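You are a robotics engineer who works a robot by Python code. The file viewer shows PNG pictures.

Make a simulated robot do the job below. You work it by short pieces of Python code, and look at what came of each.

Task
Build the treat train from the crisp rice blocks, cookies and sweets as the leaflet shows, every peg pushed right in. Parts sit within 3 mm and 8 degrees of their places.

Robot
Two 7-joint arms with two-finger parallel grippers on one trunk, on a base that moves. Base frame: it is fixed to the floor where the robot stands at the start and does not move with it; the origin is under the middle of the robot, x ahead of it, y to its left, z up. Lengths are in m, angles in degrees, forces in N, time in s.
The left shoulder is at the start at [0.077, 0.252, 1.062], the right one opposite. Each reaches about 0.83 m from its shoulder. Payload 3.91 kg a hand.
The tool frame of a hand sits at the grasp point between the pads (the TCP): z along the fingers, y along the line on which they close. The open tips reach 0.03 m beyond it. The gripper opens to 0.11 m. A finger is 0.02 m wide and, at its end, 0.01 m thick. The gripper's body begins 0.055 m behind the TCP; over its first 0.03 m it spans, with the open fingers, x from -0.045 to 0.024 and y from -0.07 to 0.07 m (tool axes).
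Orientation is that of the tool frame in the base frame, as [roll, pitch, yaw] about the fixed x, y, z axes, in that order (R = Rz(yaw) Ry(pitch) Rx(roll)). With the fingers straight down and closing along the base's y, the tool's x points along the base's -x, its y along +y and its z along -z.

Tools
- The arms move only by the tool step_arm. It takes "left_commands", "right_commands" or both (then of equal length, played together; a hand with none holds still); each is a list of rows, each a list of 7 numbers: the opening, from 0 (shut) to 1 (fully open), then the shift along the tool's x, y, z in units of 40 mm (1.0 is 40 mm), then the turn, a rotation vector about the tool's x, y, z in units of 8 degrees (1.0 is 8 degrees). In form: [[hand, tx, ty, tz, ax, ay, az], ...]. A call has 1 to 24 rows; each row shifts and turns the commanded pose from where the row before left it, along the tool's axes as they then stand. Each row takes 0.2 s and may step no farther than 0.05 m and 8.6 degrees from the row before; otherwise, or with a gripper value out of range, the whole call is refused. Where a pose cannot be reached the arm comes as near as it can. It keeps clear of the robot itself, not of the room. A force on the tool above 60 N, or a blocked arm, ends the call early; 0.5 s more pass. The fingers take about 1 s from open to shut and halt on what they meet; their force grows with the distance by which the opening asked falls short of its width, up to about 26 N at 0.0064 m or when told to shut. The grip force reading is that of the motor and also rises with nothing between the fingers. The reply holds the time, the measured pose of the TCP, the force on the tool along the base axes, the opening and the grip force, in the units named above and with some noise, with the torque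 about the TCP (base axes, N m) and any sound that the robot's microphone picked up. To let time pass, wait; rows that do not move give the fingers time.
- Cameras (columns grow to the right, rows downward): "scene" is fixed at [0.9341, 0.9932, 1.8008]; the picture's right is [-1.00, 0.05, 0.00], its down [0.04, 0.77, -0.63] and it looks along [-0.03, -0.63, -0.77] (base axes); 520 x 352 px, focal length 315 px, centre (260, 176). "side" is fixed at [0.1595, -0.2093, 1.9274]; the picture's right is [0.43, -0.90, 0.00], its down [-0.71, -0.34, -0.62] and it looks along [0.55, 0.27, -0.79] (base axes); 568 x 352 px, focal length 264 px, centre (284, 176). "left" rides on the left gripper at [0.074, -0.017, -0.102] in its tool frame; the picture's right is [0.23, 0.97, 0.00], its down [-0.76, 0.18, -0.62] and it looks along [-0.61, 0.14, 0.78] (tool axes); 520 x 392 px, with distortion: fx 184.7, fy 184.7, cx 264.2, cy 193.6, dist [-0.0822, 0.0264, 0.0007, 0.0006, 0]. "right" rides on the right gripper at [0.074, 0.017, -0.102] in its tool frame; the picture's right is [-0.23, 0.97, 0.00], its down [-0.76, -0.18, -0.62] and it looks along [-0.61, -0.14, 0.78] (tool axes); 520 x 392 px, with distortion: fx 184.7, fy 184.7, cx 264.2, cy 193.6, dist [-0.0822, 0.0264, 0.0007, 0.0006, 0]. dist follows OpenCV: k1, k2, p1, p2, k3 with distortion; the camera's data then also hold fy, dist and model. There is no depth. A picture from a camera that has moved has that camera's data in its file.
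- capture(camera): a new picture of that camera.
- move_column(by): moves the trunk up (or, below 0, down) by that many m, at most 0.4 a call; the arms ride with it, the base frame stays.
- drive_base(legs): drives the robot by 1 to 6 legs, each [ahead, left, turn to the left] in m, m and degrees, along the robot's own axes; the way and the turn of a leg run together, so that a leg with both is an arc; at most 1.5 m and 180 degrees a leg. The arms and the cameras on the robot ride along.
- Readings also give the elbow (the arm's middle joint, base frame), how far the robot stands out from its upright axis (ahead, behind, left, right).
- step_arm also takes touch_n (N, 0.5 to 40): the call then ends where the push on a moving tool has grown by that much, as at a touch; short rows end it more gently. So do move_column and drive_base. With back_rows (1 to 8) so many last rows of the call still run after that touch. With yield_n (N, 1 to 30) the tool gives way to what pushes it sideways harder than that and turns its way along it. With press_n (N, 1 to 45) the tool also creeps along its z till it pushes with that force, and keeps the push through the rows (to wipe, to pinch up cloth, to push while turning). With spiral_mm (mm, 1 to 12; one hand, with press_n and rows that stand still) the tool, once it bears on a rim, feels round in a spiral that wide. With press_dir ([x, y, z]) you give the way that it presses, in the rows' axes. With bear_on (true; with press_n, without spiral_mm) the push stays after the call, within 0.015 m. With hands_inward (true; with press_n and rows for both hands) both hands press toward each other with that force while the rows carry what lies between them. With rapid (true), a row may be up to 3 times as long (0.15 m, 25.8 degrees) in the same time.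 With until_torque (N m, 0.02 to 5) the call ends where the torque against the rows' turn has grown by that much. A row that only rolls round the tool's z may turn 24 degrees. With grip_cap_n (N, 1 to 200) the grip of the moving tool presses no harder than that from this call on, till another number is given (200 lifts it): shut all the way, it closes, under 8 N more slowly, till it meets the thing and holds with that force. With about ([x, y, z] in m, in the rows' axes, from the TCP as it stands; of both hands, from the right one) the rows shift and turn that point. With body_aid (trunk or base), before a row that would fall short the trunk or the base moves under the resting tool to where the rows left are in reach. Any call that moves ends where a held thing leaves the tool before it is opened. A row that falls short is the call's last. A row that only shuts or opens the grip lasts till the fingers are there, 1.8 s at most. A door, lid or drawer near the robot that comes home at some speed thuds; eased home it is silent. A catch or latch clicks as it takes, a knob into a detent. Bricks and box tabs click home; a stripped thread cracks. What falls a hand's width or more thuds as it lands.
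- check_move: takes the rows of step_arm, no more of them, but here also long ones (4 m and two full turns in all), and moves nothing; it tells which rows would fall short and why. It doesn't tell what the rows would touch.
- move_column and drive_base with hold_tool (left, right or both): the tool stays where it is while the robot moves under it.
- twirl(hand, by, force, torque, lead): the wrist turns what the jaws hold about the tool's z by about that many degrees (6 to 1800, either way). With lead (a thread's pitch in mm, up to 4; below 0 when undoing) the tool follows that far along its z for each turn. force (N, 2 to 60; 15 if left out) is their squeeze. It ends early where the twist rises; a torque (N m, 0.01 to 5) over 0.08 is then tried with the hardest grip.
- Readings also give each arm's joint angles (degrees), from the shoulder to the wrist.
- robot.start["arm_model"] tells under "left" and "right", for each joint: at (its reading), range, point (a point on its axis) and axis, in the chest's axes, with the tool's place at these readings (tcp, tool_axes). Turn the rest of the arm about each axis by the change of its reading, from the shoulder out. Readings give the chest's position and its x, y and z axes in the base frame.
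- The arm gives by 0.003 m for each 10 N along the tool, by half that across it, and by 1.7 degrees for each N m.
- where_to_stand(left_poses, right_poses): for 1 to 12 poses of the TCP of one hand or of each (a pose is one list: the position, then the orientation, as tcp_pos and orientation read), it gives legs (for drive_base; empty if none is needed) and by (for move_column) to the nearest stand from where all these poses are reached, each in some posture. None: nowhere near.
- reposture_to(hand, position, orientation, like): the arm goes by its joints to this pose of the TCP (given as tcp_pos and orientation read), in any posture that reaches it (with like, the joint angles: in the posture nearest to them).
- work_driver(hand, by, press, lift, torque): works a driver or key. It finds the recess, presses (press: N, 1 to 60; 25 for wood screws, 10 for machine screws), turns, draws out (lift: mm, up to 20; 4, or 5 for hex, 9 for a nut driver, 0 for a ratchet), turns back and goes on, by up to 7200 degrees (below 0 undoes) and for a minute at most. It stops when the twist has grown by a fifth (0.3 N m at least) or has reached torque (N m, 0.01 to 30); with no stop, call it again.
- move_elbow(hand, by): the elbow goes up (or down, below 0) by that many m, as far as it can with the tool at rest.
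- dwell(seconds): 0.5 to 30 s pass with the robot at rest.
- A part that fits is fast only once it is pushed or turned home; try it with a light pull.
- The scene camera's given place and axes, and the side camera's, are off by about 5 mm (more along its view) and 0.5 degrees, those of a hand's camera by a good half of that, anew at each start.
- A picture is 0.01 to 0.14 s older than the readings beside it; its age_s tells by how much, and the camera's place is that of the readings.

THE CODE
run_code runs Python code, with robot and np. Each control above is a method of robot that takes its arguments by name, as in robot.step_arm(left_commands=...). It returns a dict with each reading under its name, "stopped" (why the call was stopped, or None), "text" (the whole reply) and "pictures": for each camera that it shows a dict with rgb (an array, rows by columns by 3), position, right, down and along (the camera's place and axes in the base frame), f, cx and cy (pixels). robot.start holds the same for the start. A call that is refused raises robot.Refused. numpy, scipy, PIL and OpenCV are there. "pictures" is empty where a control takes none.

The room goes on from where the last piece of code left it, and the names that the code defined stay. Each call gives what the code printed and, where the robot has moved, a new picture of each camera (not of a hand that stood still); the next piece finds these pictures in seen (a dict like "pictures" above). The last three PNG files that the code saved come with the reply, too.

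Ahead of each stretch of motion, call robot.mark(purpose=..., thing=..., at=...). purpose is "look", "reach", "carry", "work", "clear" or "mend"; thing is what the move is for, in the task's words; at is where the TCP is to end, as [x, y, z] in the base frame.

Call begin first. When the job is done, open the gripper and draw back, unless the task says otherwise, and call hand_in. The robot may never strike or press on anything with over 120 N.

Request:
begin()

```text
The code runs in /workdir/runs/start0.
clock: 0.0
left_tcp_pos: [0.5046, 0.2641, 1.0641]
left_orientation: [-180.0, -0.1, -179.9]
left_ft_force: [-0.3, 0.7, 0.8]
left_torque: [0.05, -0.01, -0.04]
left_gripper_width: 0.11
left_finger_force: 0.1
left_joint angles: [132.7, 46.3, -71.0, 97.2, -78.5, 115.2, -125.3]
left_elbow: [0.3195, 0.4722, 1.121]
right_tcp_pos: [0.3472, -0.1123, 1.0737]
right_orientation: [179.9, 0.0, 180.0]
right_ft_force: [0.1, -0.8, 0.9]
right_torque: [-0.05, 0.0, 0.02]
right_gripper_width: 0.11
right_finger_force: 0.0
right_joint angles: [130.5, 27.9, -58.3, 121.6, -63.1, 115.2, -78.1]
right_elbow: [0.3759, -0.3875, 1.1235]
trunk travel left (down, up): [-0.325, 0.189]
robot x, y, heading: [-0.0004, 0.0008, 0.0]
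stands out: [0.557, 0.311, 0.549, 0.459]
chest position: [0.0597, -0.0003, 1.0728]
chest axes: [[0.8457, 0.0, -0.5337], [0.0, 1.0, 0.0], [0.5337, 0.0, 0.8457]]
at 0 s; pictures: scene, right, left, side
```

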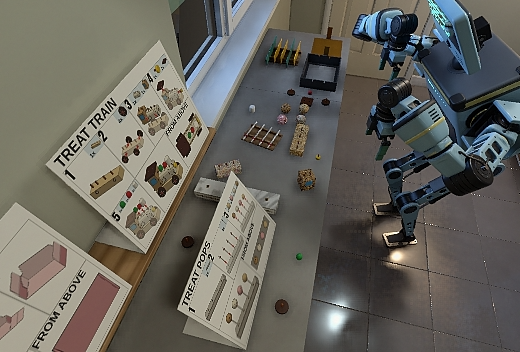

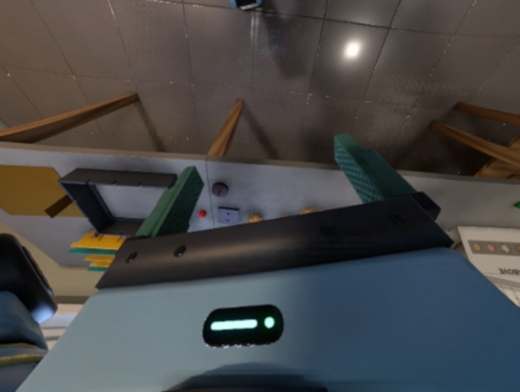

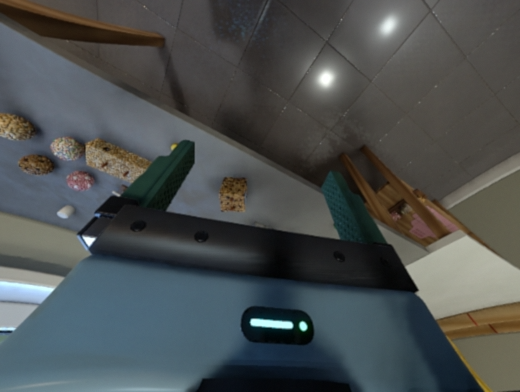

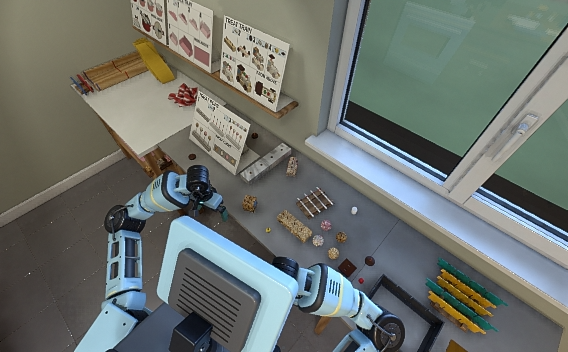

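```python
from PIL import Image
import cv2, os
print(os.getcwd())
print(robot.start.keys())
P=robot.start['pictures']
for k,v in P.items():
    print(k,{a:(b if a!='rgb' else b.shape) for a,b in v.items()})
def crop(rgb,box,s,name):
    im=Image.fromarray(rgb).crop(box); im=im.resize((int(im.width*s),int(im.height*s)),Image.LANCZOS); im.save(name); return im
crop(P['scene']['rgb'],(40,30,220,260),5,'a.png')
crop(P['scene']['rgb'],(180,60,350,230),6,'b.png')
crop(P['side']['rgb'],(230,130,400,300),6,'c.png')
print(robot.start['arm_model'])
```

```text
/workdir/runs/start0
dict_keys(['stopped', 'text', 'clock', 'left_tcp_pos', 'left_orientation', 'left_ft_force', 'left_torque', 'left_gripper_width', 'left_finger_force', 'left_joint angles', 'left_elbow', 'right_tcp_pos', 'right_orientation', 'right_ft_force', 'right_torque', 'right_gripper_width', 'right_finger_force', 'right_joint angles', 'right_elbow', 'trunk travel left (down, up)', 'robot x, y, heading', 'stands out', 'chest position', 'chest axes', 'pictures', 'arm_model'])
scene {'position': array([0.9341, 0.9932, 1.8008]), 'right': array([-0.9988,  0.048 ,  0.    ]), 'down': array([ 0.0372,  0.7735, -0.6327]), 'along': array([-0.0304, -0.632 , -0.7744]), 'f': 315.1, 'cx': 260.0, 'cy': 176.0, 'age_s': 0.029, 'rgb': (352, 520, 3)}
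right {'position': array([ 0.273 , -0.0965,  1.177 ]), 'right': array([ 2.277e-01,  9.737e-01, -5.000e-04]), 'down': array([ 0.7612, -0.1776,  0.6237]), 'along': array([ 0.6072, -0.1424, -0.7816]), 'f': 184.7, 'cx': 264.2, 'cy': 193.6, 'fy': 184.7, 'dist': array([-0.0822,  0.0264,  0.0007,  0.0006,  0.    ]), 'model': 'radial', 'age_s': 0.043, 'rgb': (392, 520, 3)}
left {'position': array([0.4312, 0.2476, 1.1668]), 'right': array([-0.2283,  0.9736,  0.0015]), 'down': array([0.7601, 0.1773, 0.6252]), 'along': array([ 0.6084,  0.1438, -0.7805]), 'f': 184.7, 'cx': 264.2, 'cy': 193.6, 'fy': 184.7, 'dist': array([-0.0822,  0.0264,  0.0007,  0.0006,  0.    ]), 'model': 'radial', 'age_s': 0.022, 'rgb': (392, 520, 3)}
side {'position': array([ 0.1595, -0.2093,  1.9274]), 'right': array([ 0.4348, -0.9005,  0.    ]), 'down': array([-0.71  , -0.3428, -0.6152]), 'along': array([ 0.554 ,  0.2675, -0.7884]), 'f': 264.5, 'cx': 284.0, 'cy': 176.0, 'age_s': 0.029, 'rgb': (352, 568, 3)}
{'left': {'at': [132.71, 46.33, -71.0, 97.16, -78.54, 115.16, -125.32], 'range': [[-66.0, 170.0], [-23.0, 147.0], [-147.0, 147.0], [2.0, 144.0], [-164.0, 164.0], [-115.0, 115.0], [-172.0, 172.0]], 'point': [[0.02, 0.182, 0.0], [0.02, 0.252, 0.0], [0.0707, 0.3242, 0.0468], [0.1973, 0.4731, 0.177], [0.2347, 0.4197, 0.2564], [0.2799, 0.2655, 0.3899], [0.3093, 0.2655, 0.3434]], 'axis': [[0.0, -1.0, 0.0], [-0.6783, 0.0, 0.7348], [-0.5074, -0.7233, -0.4684], [0.8144, -0.2248, -0.5351], [-0.2163, 0.738, -0.6392], [0.6896, 0.5789, 0.4351], [-0.5336, 0.0, 0.8457]], 'slides': [False, False, False, False, False, False, False], 'tcp': [0.3813, 0.2655, 0.2292], 'tool_axes': [[-0.8457, -0.001, -0.5336], [-0.0008, 1.0, -0.0006], [0.5336, 0.0, -0.8457]]}, 'right': {'at': [130.5, 27.88, -58.33, 121.62, -63.08, 115.16, -78.05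], 'range': [[-66.0, 170.0], [-23.0, 147.0], [-147.0, 147.0], [2.0, 144.0], [-164.0, 164.0], [-115.0, 115.0], [-172.0, 172.0]], 'point': [[0.02, -0.182, 0.0], [0.02, -0.252, 0.0], [0.0871, -0.2987, 0.0573], [0.2426, -0.385, 0.2108], [0.2213, -0.2981, 0.2613], [0.1408, -0.113, 0.3154], [0.1702, -0.1131, 0.2689]], 'axis': [[0.0, -1.0, 0.0], [0.6494, 0.0, -0.7604], [0.6722, -0.4676, 0.5741], [-0.7394, -0.4641, 0.4877], [-0.3851, 0.8858, 0.2591], [-0.8272, -0.2068, -0.5225], [0.5341, -0.0005, -0.8454]], 'slides': [False, False, False, False, False, False, False], 'tcp': [0.2423, -0.1131, 0.1548], 'tool_axes': [[-0.8454, 0.0003, -0.5341], [0.0005, 1.0, -0.0003], [0.5341, -0.0005, -0.8454]]}}
at 0 s; pictures: a.png, b.png, c.png
```

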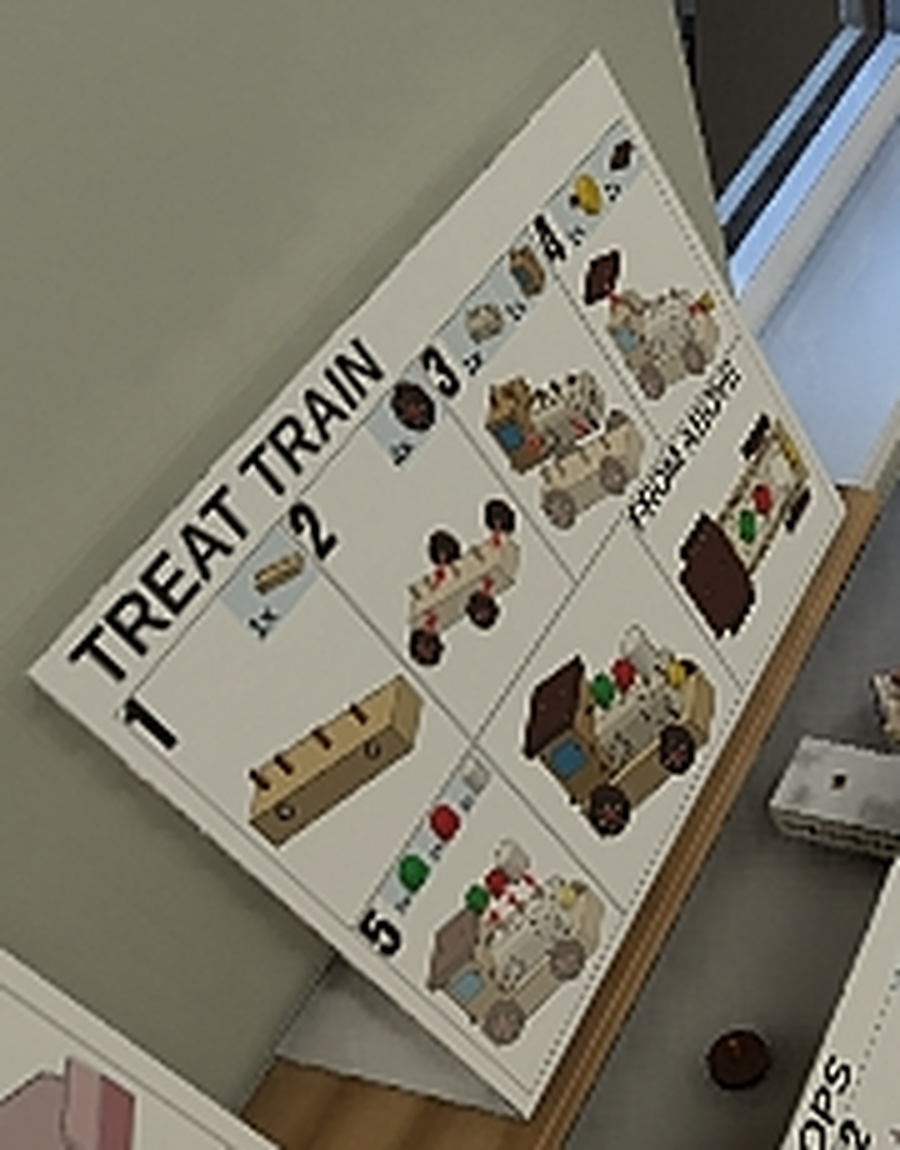

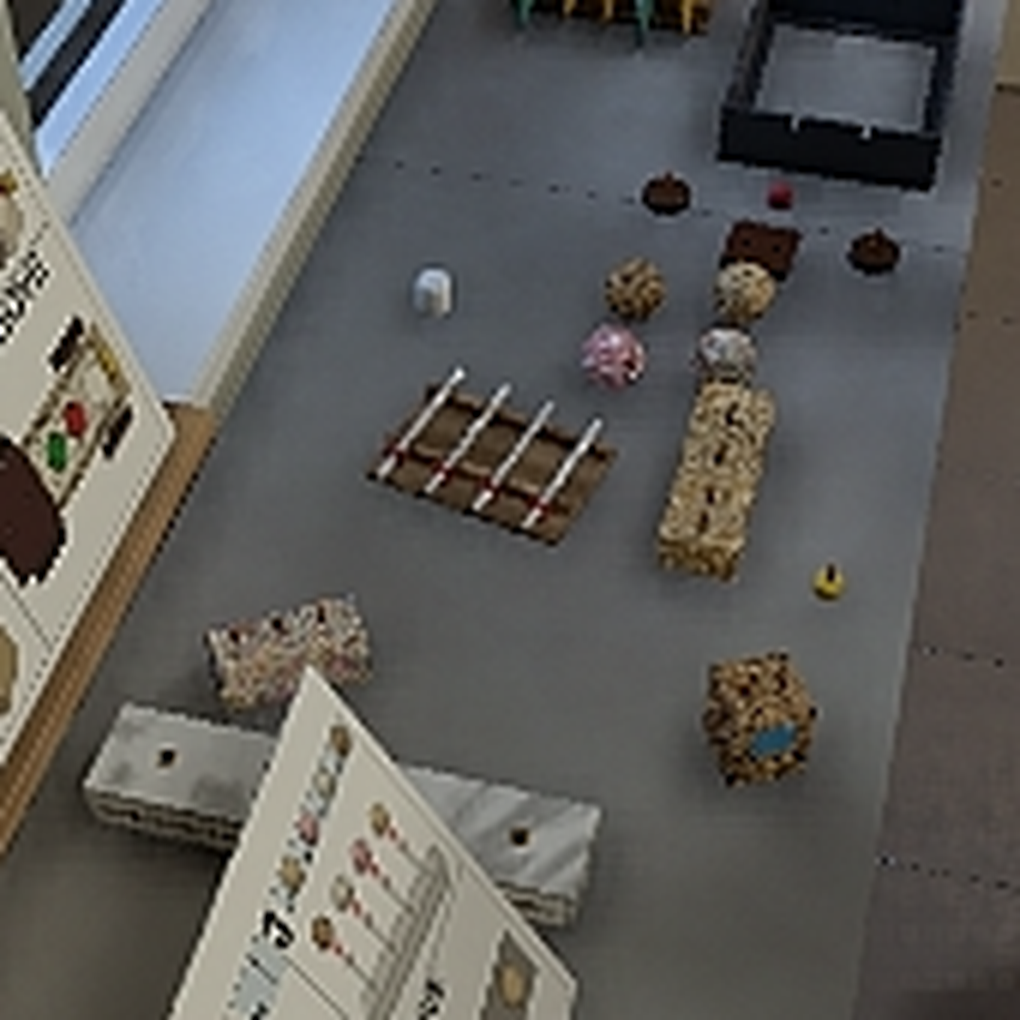

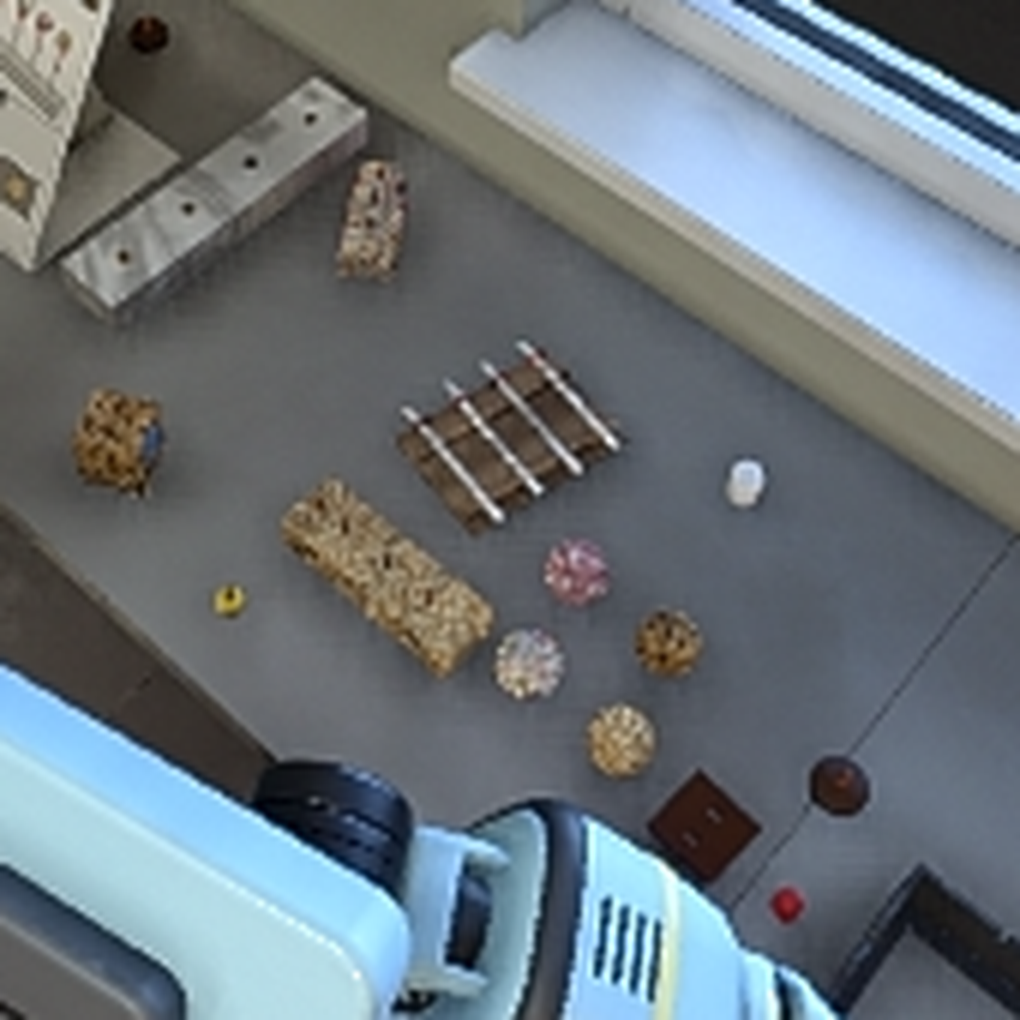

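```python
def avg(cam,n=12):
    acc=None
    for i in range(n):
        r=robot.capture(camera=cam); p=r['pictures'][cam]
        a=p['rgb'].astype(float); acc=a if acc is None else acc+a
    q=dict(p); q['rgb']=np.clip(acc/n+0.5,0,255).astype(np.uint8); return q
S0={c:avg(c) for c in ['scene','side']}
print(np.abs(S0['scene']['rgb'].astype(float)-P['scene']['rgb']).mean())
src=np.float32([[40+30/5,30+672/5],[40+597/5,30+50/5],[40+846/5,30+512/5],[40+530/5,30+1117/5]])-0.5
W,H=1400,1000
M=cv2.getPerspectiveTransform(src,np.float32([[0,0],[W,0],[W,H],[0,H]]))
Image.fromarray(cv2.warpPerspective(S0['scene']['rgb'],M,(W,H),flags=cv2.INTER_CUBIC)).save('a.png')
crop(S0['side']['rgb'],(210,5,300,120),9,'b.png')
crop(S0['scene']['rgb'],(160,150,340,350),5,'c.png')
```

```text
0.5944074155011655
at 0 s; pictures: a.png, b.png, c.png
```

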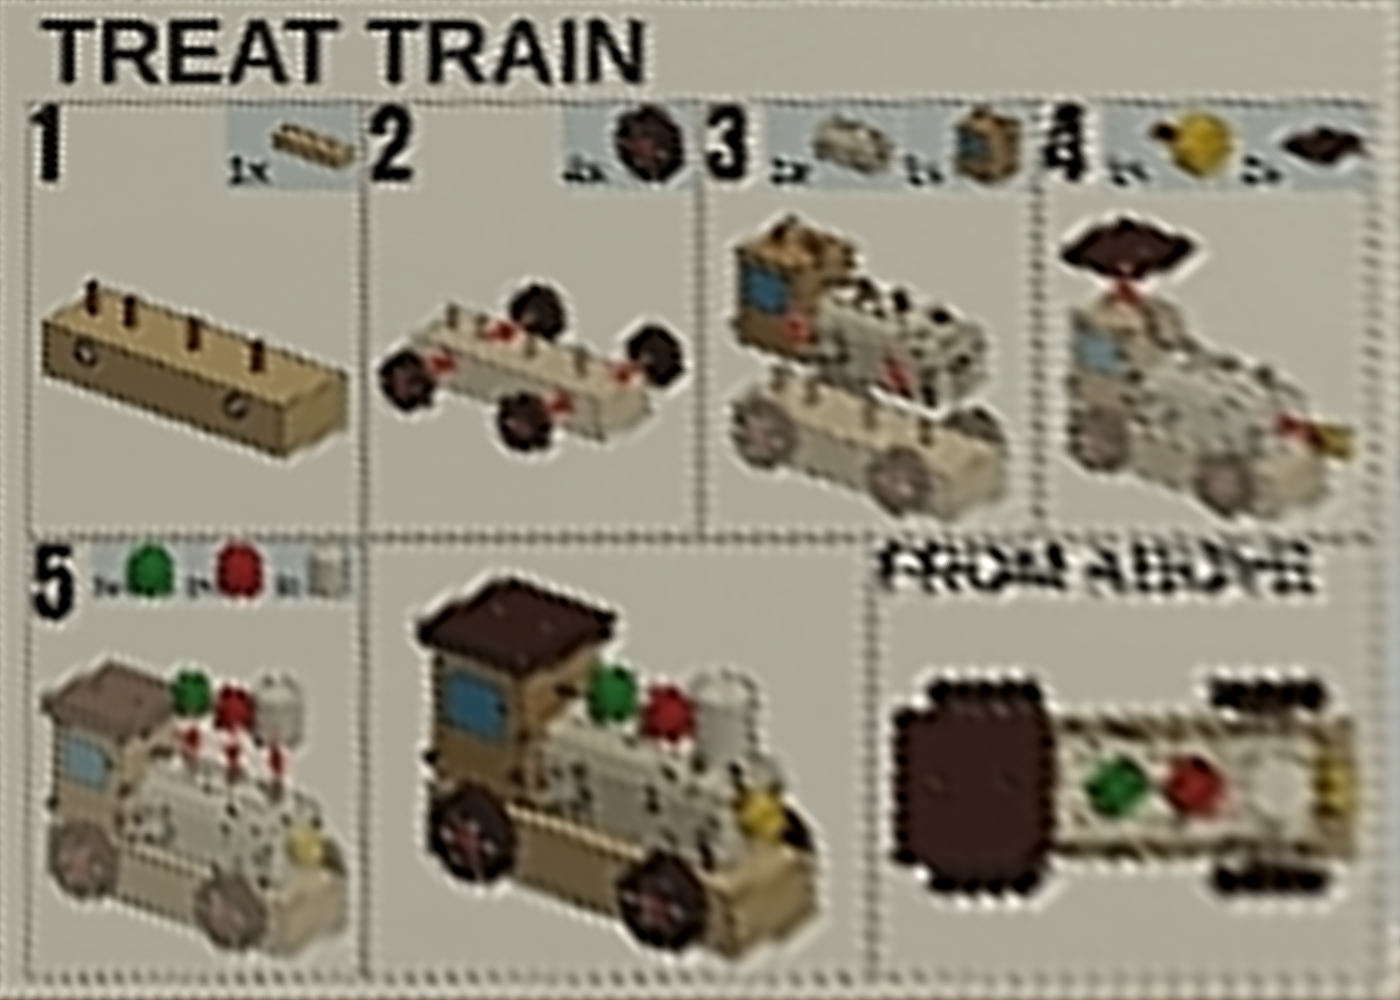

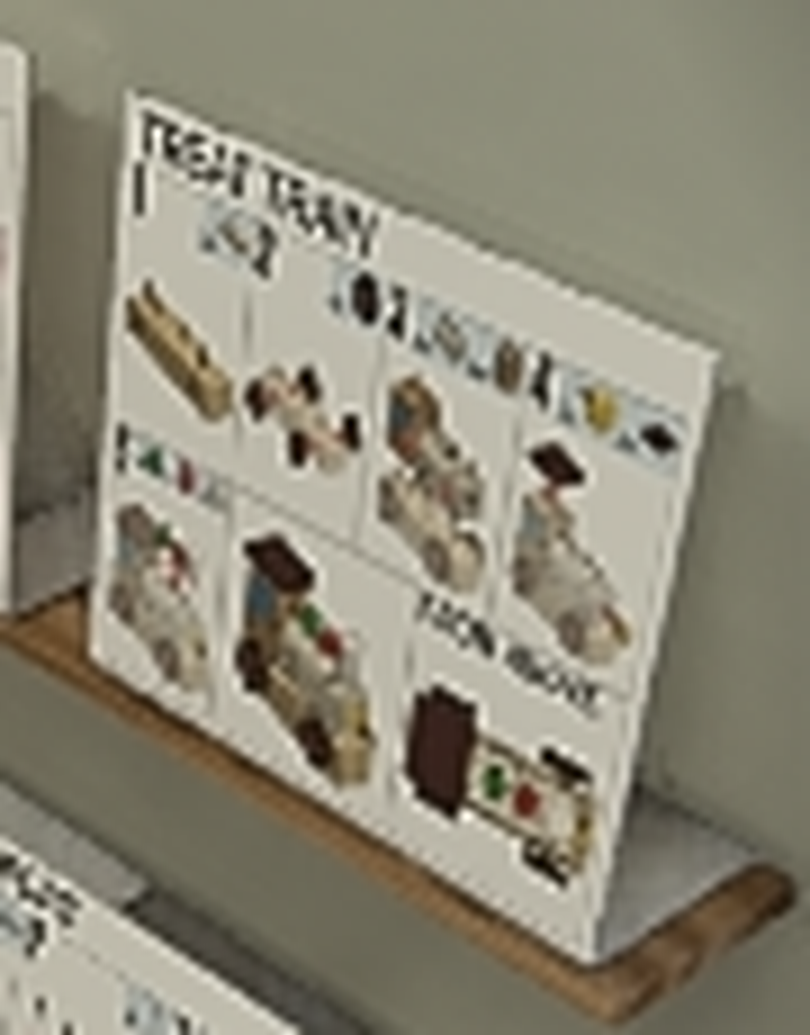

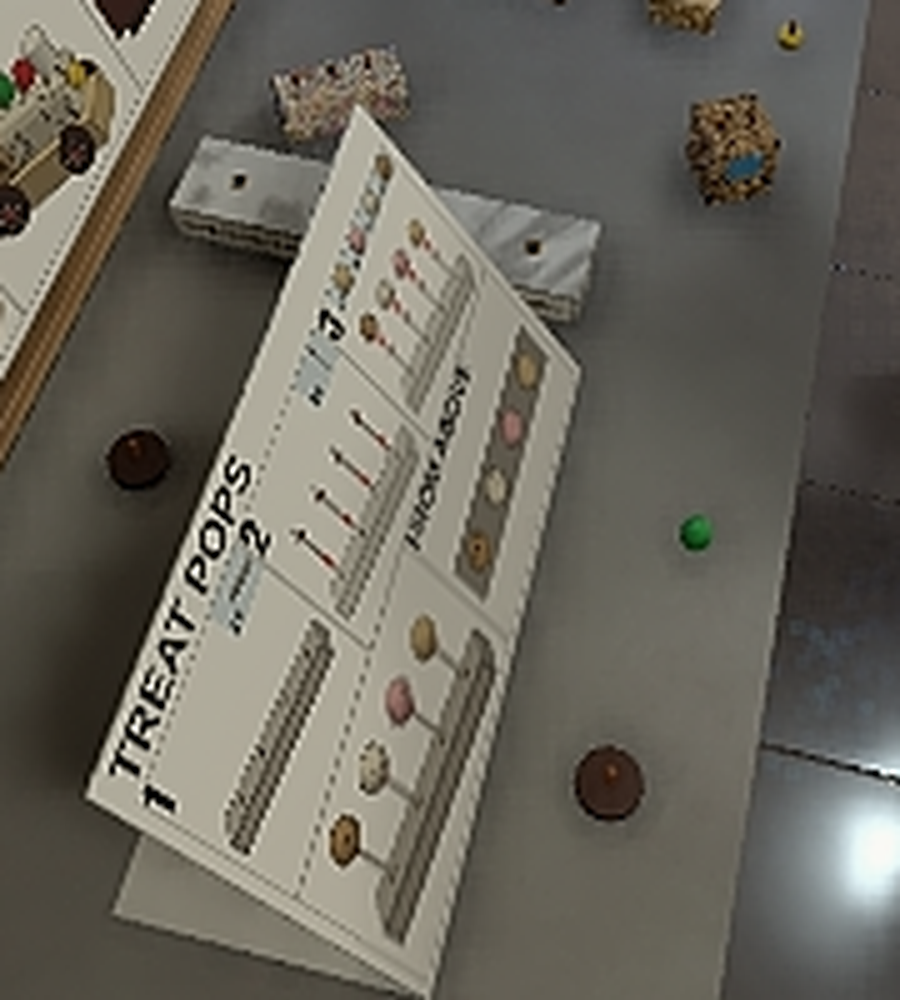

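```python
from scipy.spatial.transform import Rotation as Rot
np.set_printoptions(precision=4,suppress=True,linewidth=160)
def KD(p):
    K=np.array([[p['f'],0,p['cx']],[0,p.get('fy',p['f']),p['cy']],[0,0,1.]]); return K,np.array(p.get('dist',np.zeros(5)),float)
def RC(p): return np.array([p['right'],p['down'],p['along']],float)
def ray(p,uv):
    K,D=KD(p); n=cv2.undistortPointsIter(np.array(uv,float).reshape(-1,1,2),K,D,None,None,(3,50,1e-9)).reshape(2)
    d=RC(p).T@np.array([n[0],n[1],1.]); return np.array(p['position'],float),d/np.linalg.norm(d)
def proj(p,X):
    X=np.array(X,float).reshape(-1,3); K,D=KD(p); c=(X-p['position'])@RC(p).T
    return cv2.projectPoints(c,np.zeros(3),np.zeros(3),K,D)[0].reshape(-1,2).squeeze()
def onz(p,uv,z):
    o,d=ray(p,uv); return o+d*(z-o[2])/d[2]
def tri(*obs):
    A=np.zeros((3,3));b=np.zeros(3);rs=[ray(p,uv) for p,uv in obs]
    for o,d in rs:
        Mx=np.eye(3)-np.outer(d,d);A+=Mx;b+=Mx@o
    X=np.linalg.solve(A,b); return X,[round(float(np.linalg.norm(np.cross(X-o,d))),4) for o,d in rs]
sc,sd=S0['scene'],S0['side']
b=lambda x,y:(180+x/6,60+y/6); c=lambda x,y:(230+x/6,130+y/6)
pairs={'yellow':(b(828,583),c(229,601)),'marsh':(b(433,292),c(745,483)),'red':(b(780,196),c(787,904)),'wheelA':(b(666,194),c(838,787)),
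'roof':(b(760,250),c(705,827)),'cab':(b(760,715),c(118,440)),'boiler':(b(288,655),c(373,220)),'chassis':(b(718,480),c(388,577)),
'wheelC':((160+138/5,150+459/5),c(149,34)),'pink':(b(613,357),c(577,572)),'ball1':(b(635,288),c(669,643)),'ball2':(b(743,291),c(621,740)),'ball3':(b(727,355),c(529,663)),'hole1':(b(167,757),c(310,119)),'hole4':(b(519,836),c(124,257))}
for k,(u,v) in pairs.items(): print(k,*tri((sc,u),(sd,v)))
crop(sd['rgb'],(150,90,330,250),6,'a.png')
crop(P['left']['rgb'],(0,90,280,250),5,'b.png')
crop(P['right']['rgb'],(140,140,340,250),6,'c.png')
```

```text
yellow [0.6358 0.0951 0.8065] [0.0079, 0.0079]
marsh [ 0.9077 -0.2332  0.8128] [0.0075, 0.0075]
red [ 0.6024 -0.3561  0.8063] [0.0089, 0.0089]
wheelA [ 0.6999 -0.3672  0.8031] [0.0092, 0.0092]
roof [ 0.6297 -0.2892  0.802 ] [0.0079, 0.0079]
cab [0.709 0.235 0.836] [0.0065, 0.0065]
boiler [1.0211 0.1534 0.8191] [0.0045, 0.0045]
chassis [ 0.7037 -0.0073  0.8125] [0.0062, 0.0062]
wheelC [1.1575 0.4671 0.8048] [0.0044, 0.0044]
pink [ 0.7693 -0.1389  0.8196] [0.0075, 0.0075]
ball1 [ 0.7436 -0.2218  0.82  ] [0.0077, 0.0077]
ball2 [ 0.6563 -0.2144  0.8198] [0.0078, 0.0078]
ball3 [ 0.6807 -0.1331  0.8235] [0.0073, 0.0073]
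hole1 [1.0945 0.2526 0.8382] [0.0053, 0.0053]
hole4 [0.8729 0.3253 0.839 ] [0.0058, 0.0058]
at 0 s; pictures: a.png, b.png, c.png
```

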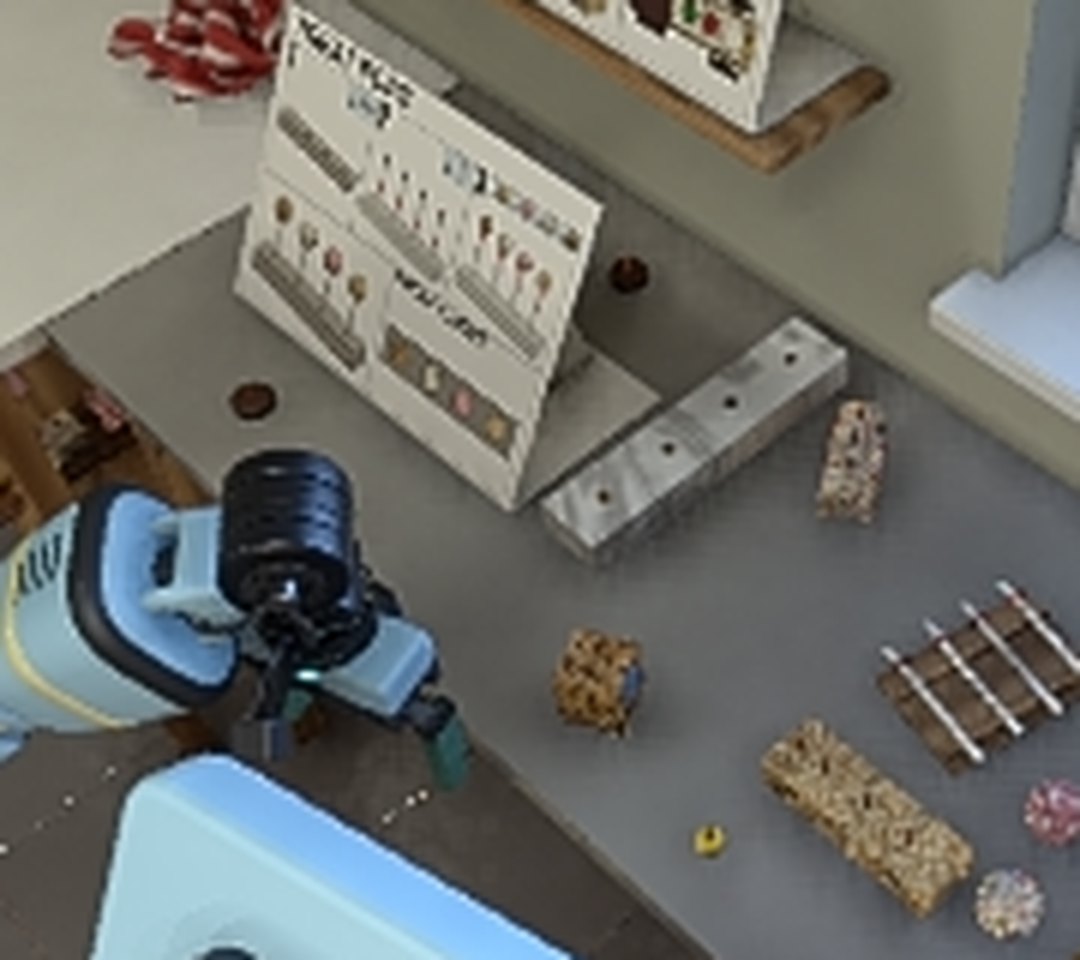

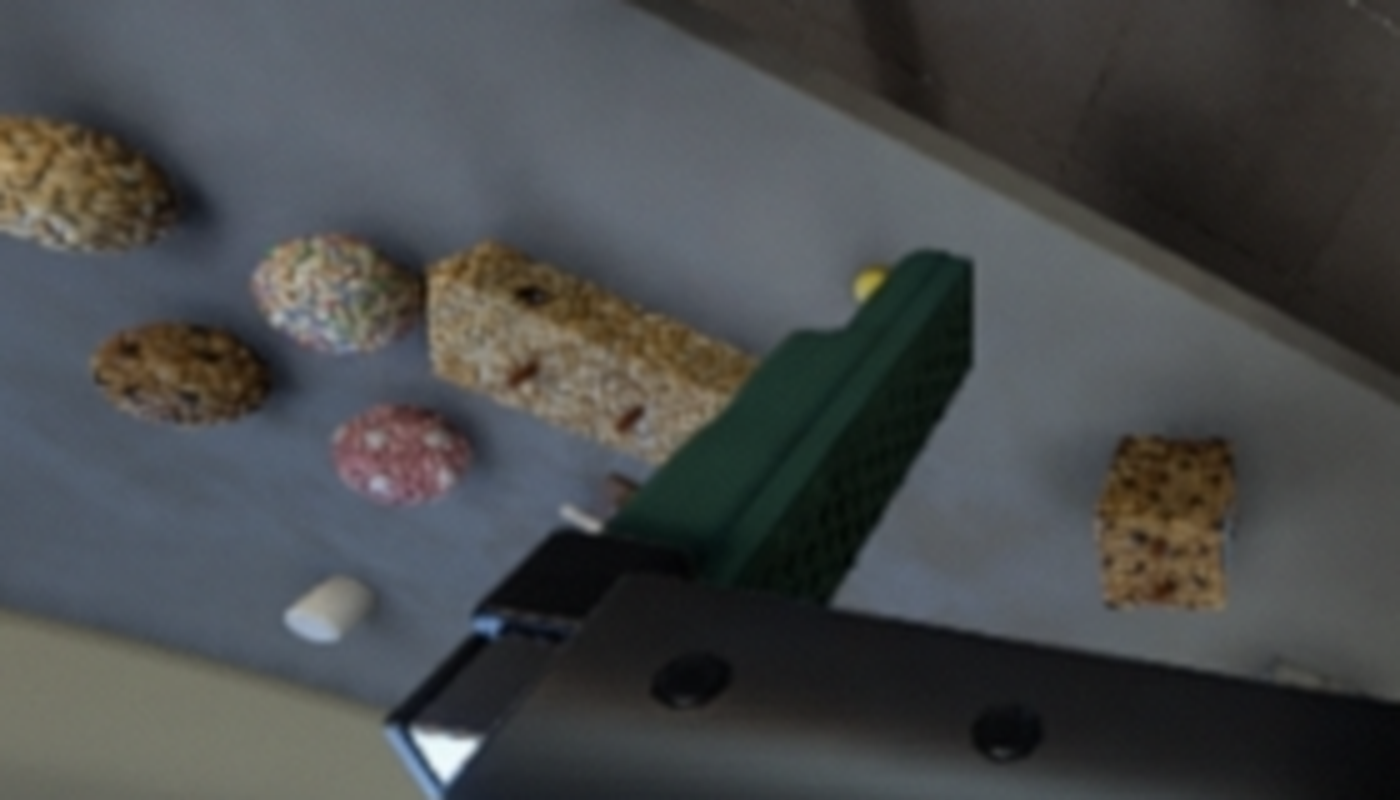

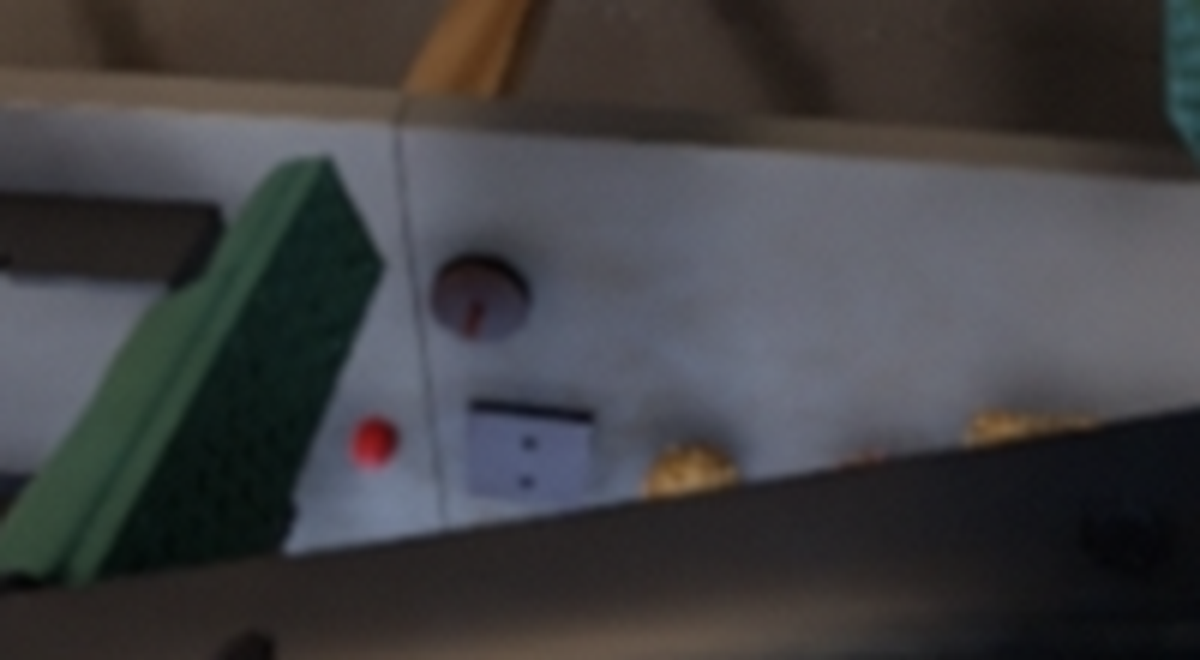

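```python
from PIL import ImageDraw
def topview(p,z,x0,x1,y0,y1,res,grid=None,name=None):
    xs=np.arange(x1,x0,-res); ys=np.arange(y1,y0,-res)
    X,Y=np.meshgrid(xs,ys,indexing='ij'); pts=np.stack([X,Y,np.full_like(X,z)],-1).reshape(-1,3)
    cc=(pts-p['position'])@RC(p).T; K,D=KD(p); zz=np.maximum(cc[:,2],1e-3)
    a=cc[:,0]/zz;bb=cc[:,1]/zz;r2=a*a+bb*bb;rad=1+D[0]*r2+D[1]*r2*r2
    u=K[0,0]*(a*rad+2*D[2]*a*bb+D[3]*(r2+2*a*a))+K[0,2]; v=K[1,1]*(bb*rad+D[2]*(r2+2*bb*bb)+2*D[3]*a*bb)+K[1,2]
    im=cv2.remap(p['rgb'],(u-0.5).reshape(X.shape).astype(np.float32),(v-0.5).reshape(X.shape).astype(np.float32),cv2.INTER_CUBIC)
    im=Image.fromarray(im)
    if grid:
        d=ImageDraw.Draw(im)
        for x in np.arange(np.ceil(x0/grid)*grid,x1,grid):
            d.line([(0,(x1-x)/res),(8,(x1-x)/res)],fill=(255,255,0)); d.text((10,(x1-x)/res-5),'%.3f'%x,fill=(255,255,0))
            for y in np.arange(np.ceil(y0/grid)*grid,y1,grid):
                cx,cy=(y1-y)/res,(x1-x)/res; d.line([(cx-2,cy),(cx+2,cy)],fill=(0,255,255)); d.line([(cx,cy-2),(cx,cy+2)],fill=(0,255,255))
        for y in np.arange(np.ceil(y0/grid)*grid,y1,grid):
            d.text(((y1-y)/res-12,2),'%.3f'%y,fill=(255,255,0))
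    if name: im.save(name)
    return im
topview(sc,0.80,0.4,1.35,-0.6,0.95,0.001,0.1,'a.png'); topview(sd,0.80,0.4,1.35,-0.6,0.95,0.001,0.1,'b.png')
cs=lambda x,y:(160+x/5,150+y/5); ad=lambda x,y:(150+x/6,90+y/6); as_=lambda x,y:(40+x/5,30+y/5); bd=lambda x,y:(210+x/9,5+y/9)
for k,(u,v) in {'popTR':(cs(358,105),ad(603,205)),'popBR':(cs(581,372),ad(512,510)),'popTL':(cs(86,796),ad(290,5)),'popBL':(cs(430,998),ad(235,290)),'wheelD':(cs(609,783),ad(253,399)),
  'trainTR':(as_(597,50),bd(720,352)),'trainBR':(as_(846,512),bd(595,962)),'trainBL':(as_(530,1117),bd(90,660)),'ledgeR':(b(212,405),ad(768,158)),'sillcorner':(b(195,400),ad(932,305))}.items(): print(k,*tri((sc,u),(sd,v)))
print('green',onz(sc,cs(696,533),0.81),'wheelB',onz(sc,b(874,254),0.803),onz(P['right'],(140+480/6,140+298/6),0.803))
print('popbackL',onz(sc,cs(113,913),0.80),'popbackR',onz(sd,ad(662,398),0.80))
```

```text
popTR [0.9884 0.3705 1.0638] [0.0032, 0.0032]
popBR [0.8444 0.4108 0.8033] [0.0033, 0.0033]
popTL [1.1053 0.771  1.0627] [0.0048, 0.0048]
popBL [0.9614 0.8112 0.8068] [0.0038, 0.0038]
wheelD [0.8497 0.7007 0.808 ] [0.0046, 0.0046]
trainTR [1.1431 0.2377 1.4132] [0.0017, 0.0017]
trainBR [1.0553 0.2631 1.1271] [0.0023, 0.0023]
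trainBL [1.1771 0.663  1.1278] [0.0034, 0.0034]
ledgeR [1.0356 0.2415 1.125 ] [0.0046, 0.0046]
sillcorner [1.0628 0.1035 1.0036] [0.0076, 0.0076]
green [0.7805 0.5401 0.81  ] wheelB [ 0.5403 -0.2855  0.803 ] [ 0.5253 -0.2719  0.803 ]
popbackL [1.1487 0.7548 0.8   ] popbackR [1.0216 0.3578 0.8   ]
at 0 s; pictures: a.png, b.png
```

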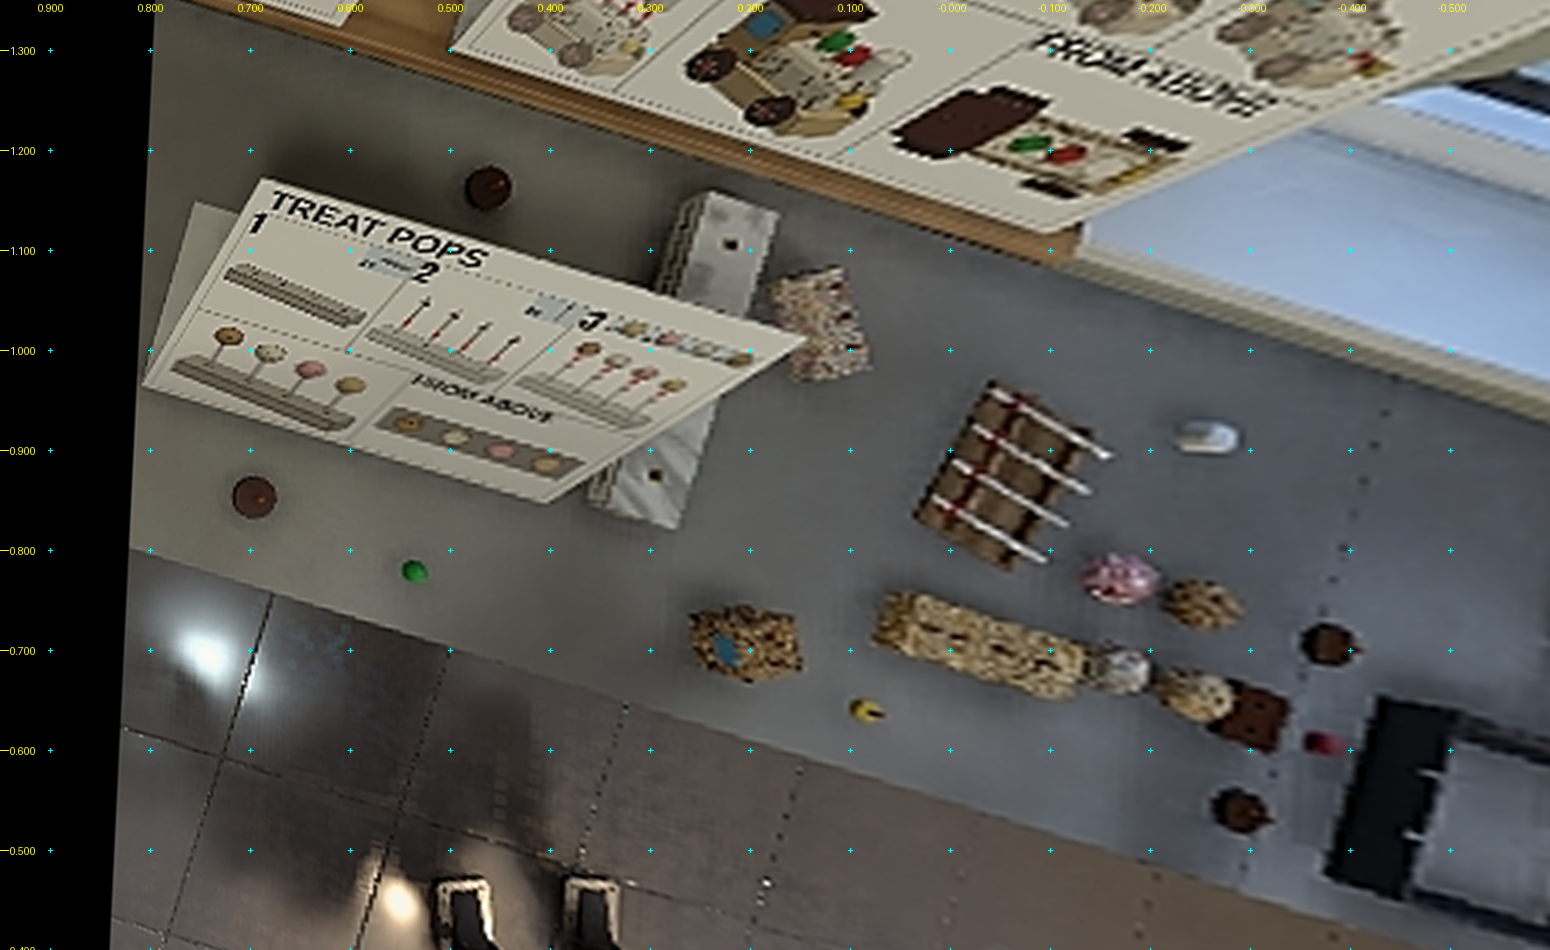

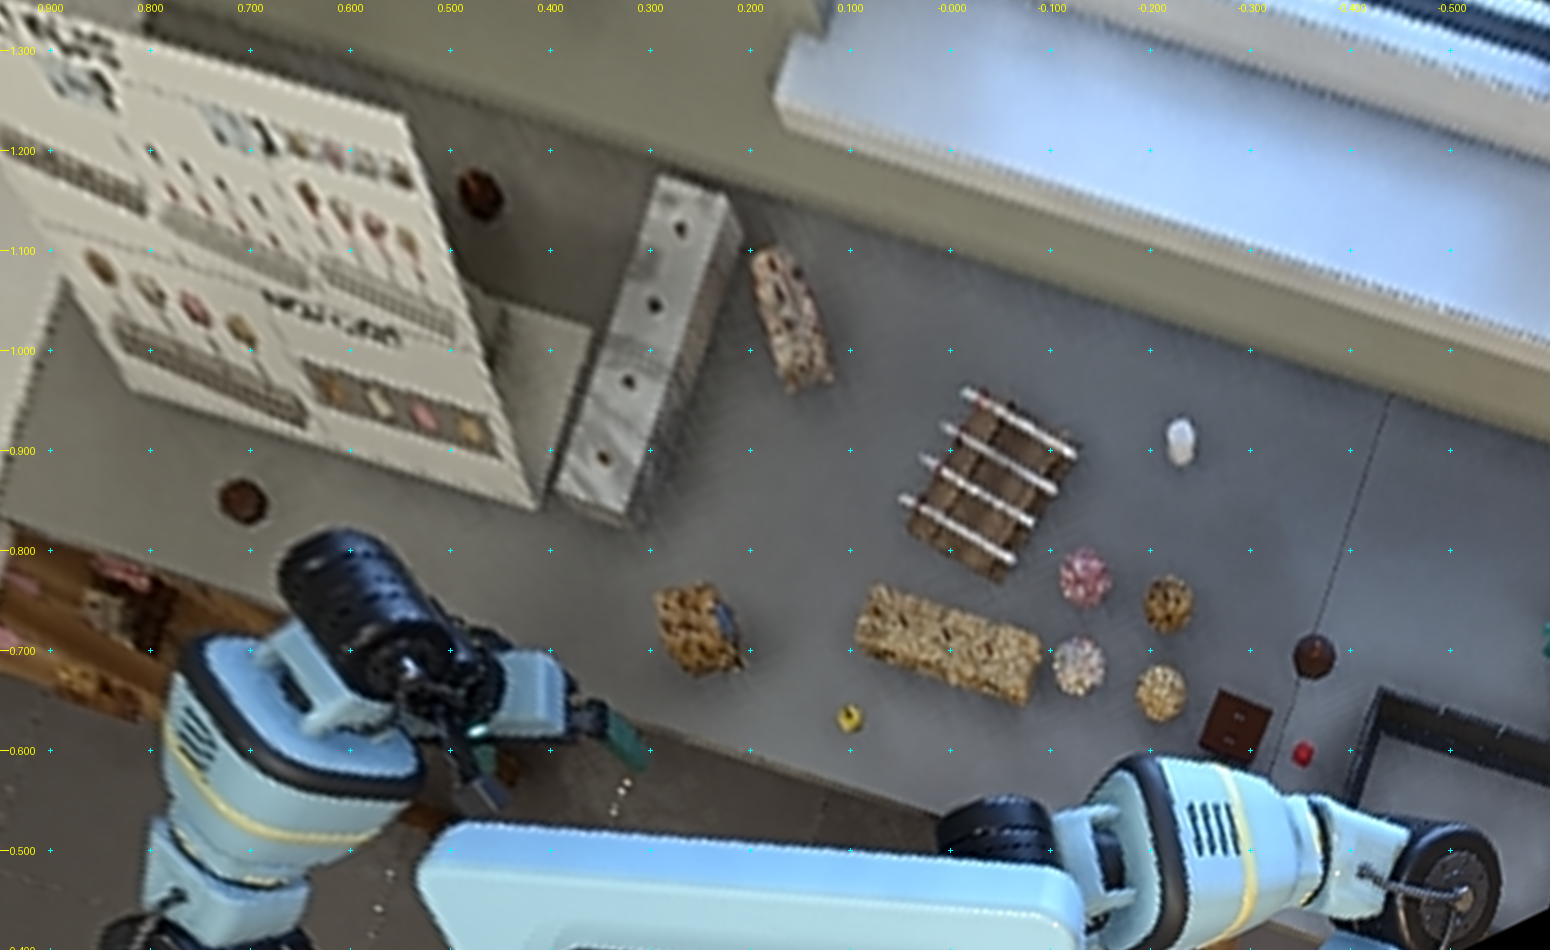

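```python
crop(sc['rgb'],(320,0,520,270),5,'a.png')
crop(sd['rgb'],(60,140,440,352),4,'b.png')
R0=avg('right',6);L0=avg('left',6)
Image.fromarray(np.vstack([R0['rgb'][:260],L0['rgb'][:260]])).resize((1300,1300),Image.LANCZOS).save('c.png')
print(robot.start['text'])
print([m for m in dir(robot) if not m.startswith('_')])
```

```text
clock: 0.0
left_tcp_pos: [0.5046, 0.2641, 1.0641]
left_orientation: [-180.0, -0.1, -179.9]
left_ft_force: [-0.3, 0.7, 0.8]
left_torque: [0.05, -0.01, -0.04]
left_gripper_width: 0.11
left_finger_force: 0.1
left_joint angles: [132.7, 46.3, -71.0, 97.2, -78.5, 115.2, -125.3]
left_elbow: [0.3195, 0.4722, 1.121]
right_tcp_pos: [0.3472, -0.1123, 1.0737]
right_orientation: [179.9, 0.0, 180.0]
right_ft_force: [0.1, -0.8, 0.9]
right_torque: [-0.05, 0.0, 0.02]
right_gripper_width: 0.11
right_finger_force: 0.0
right_joint angles: [130.5, 27.9, -58.3, 121.6, -63.1, 115.2, -78.1]
right_elbow: [0.3759, -0.3875, 1.1235]
trunk travel left (down, up): [-0.325, 0.189]
robot x, y, heading: [-0.0004, 0.0008, 0.0]
stands out: [0.557, 0.311, 0.549, 0.459]
chest position: [0.0597, -0.0003, 1.0728]
chest axes: [[0.8457, 0.0, -0.5337], [0.0, 1.0, 0.0], [0.5337, 0.0, 0.8457]]
['Refused', 'start']
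at 0 s; pictures: a.png, b.png, c.png
```

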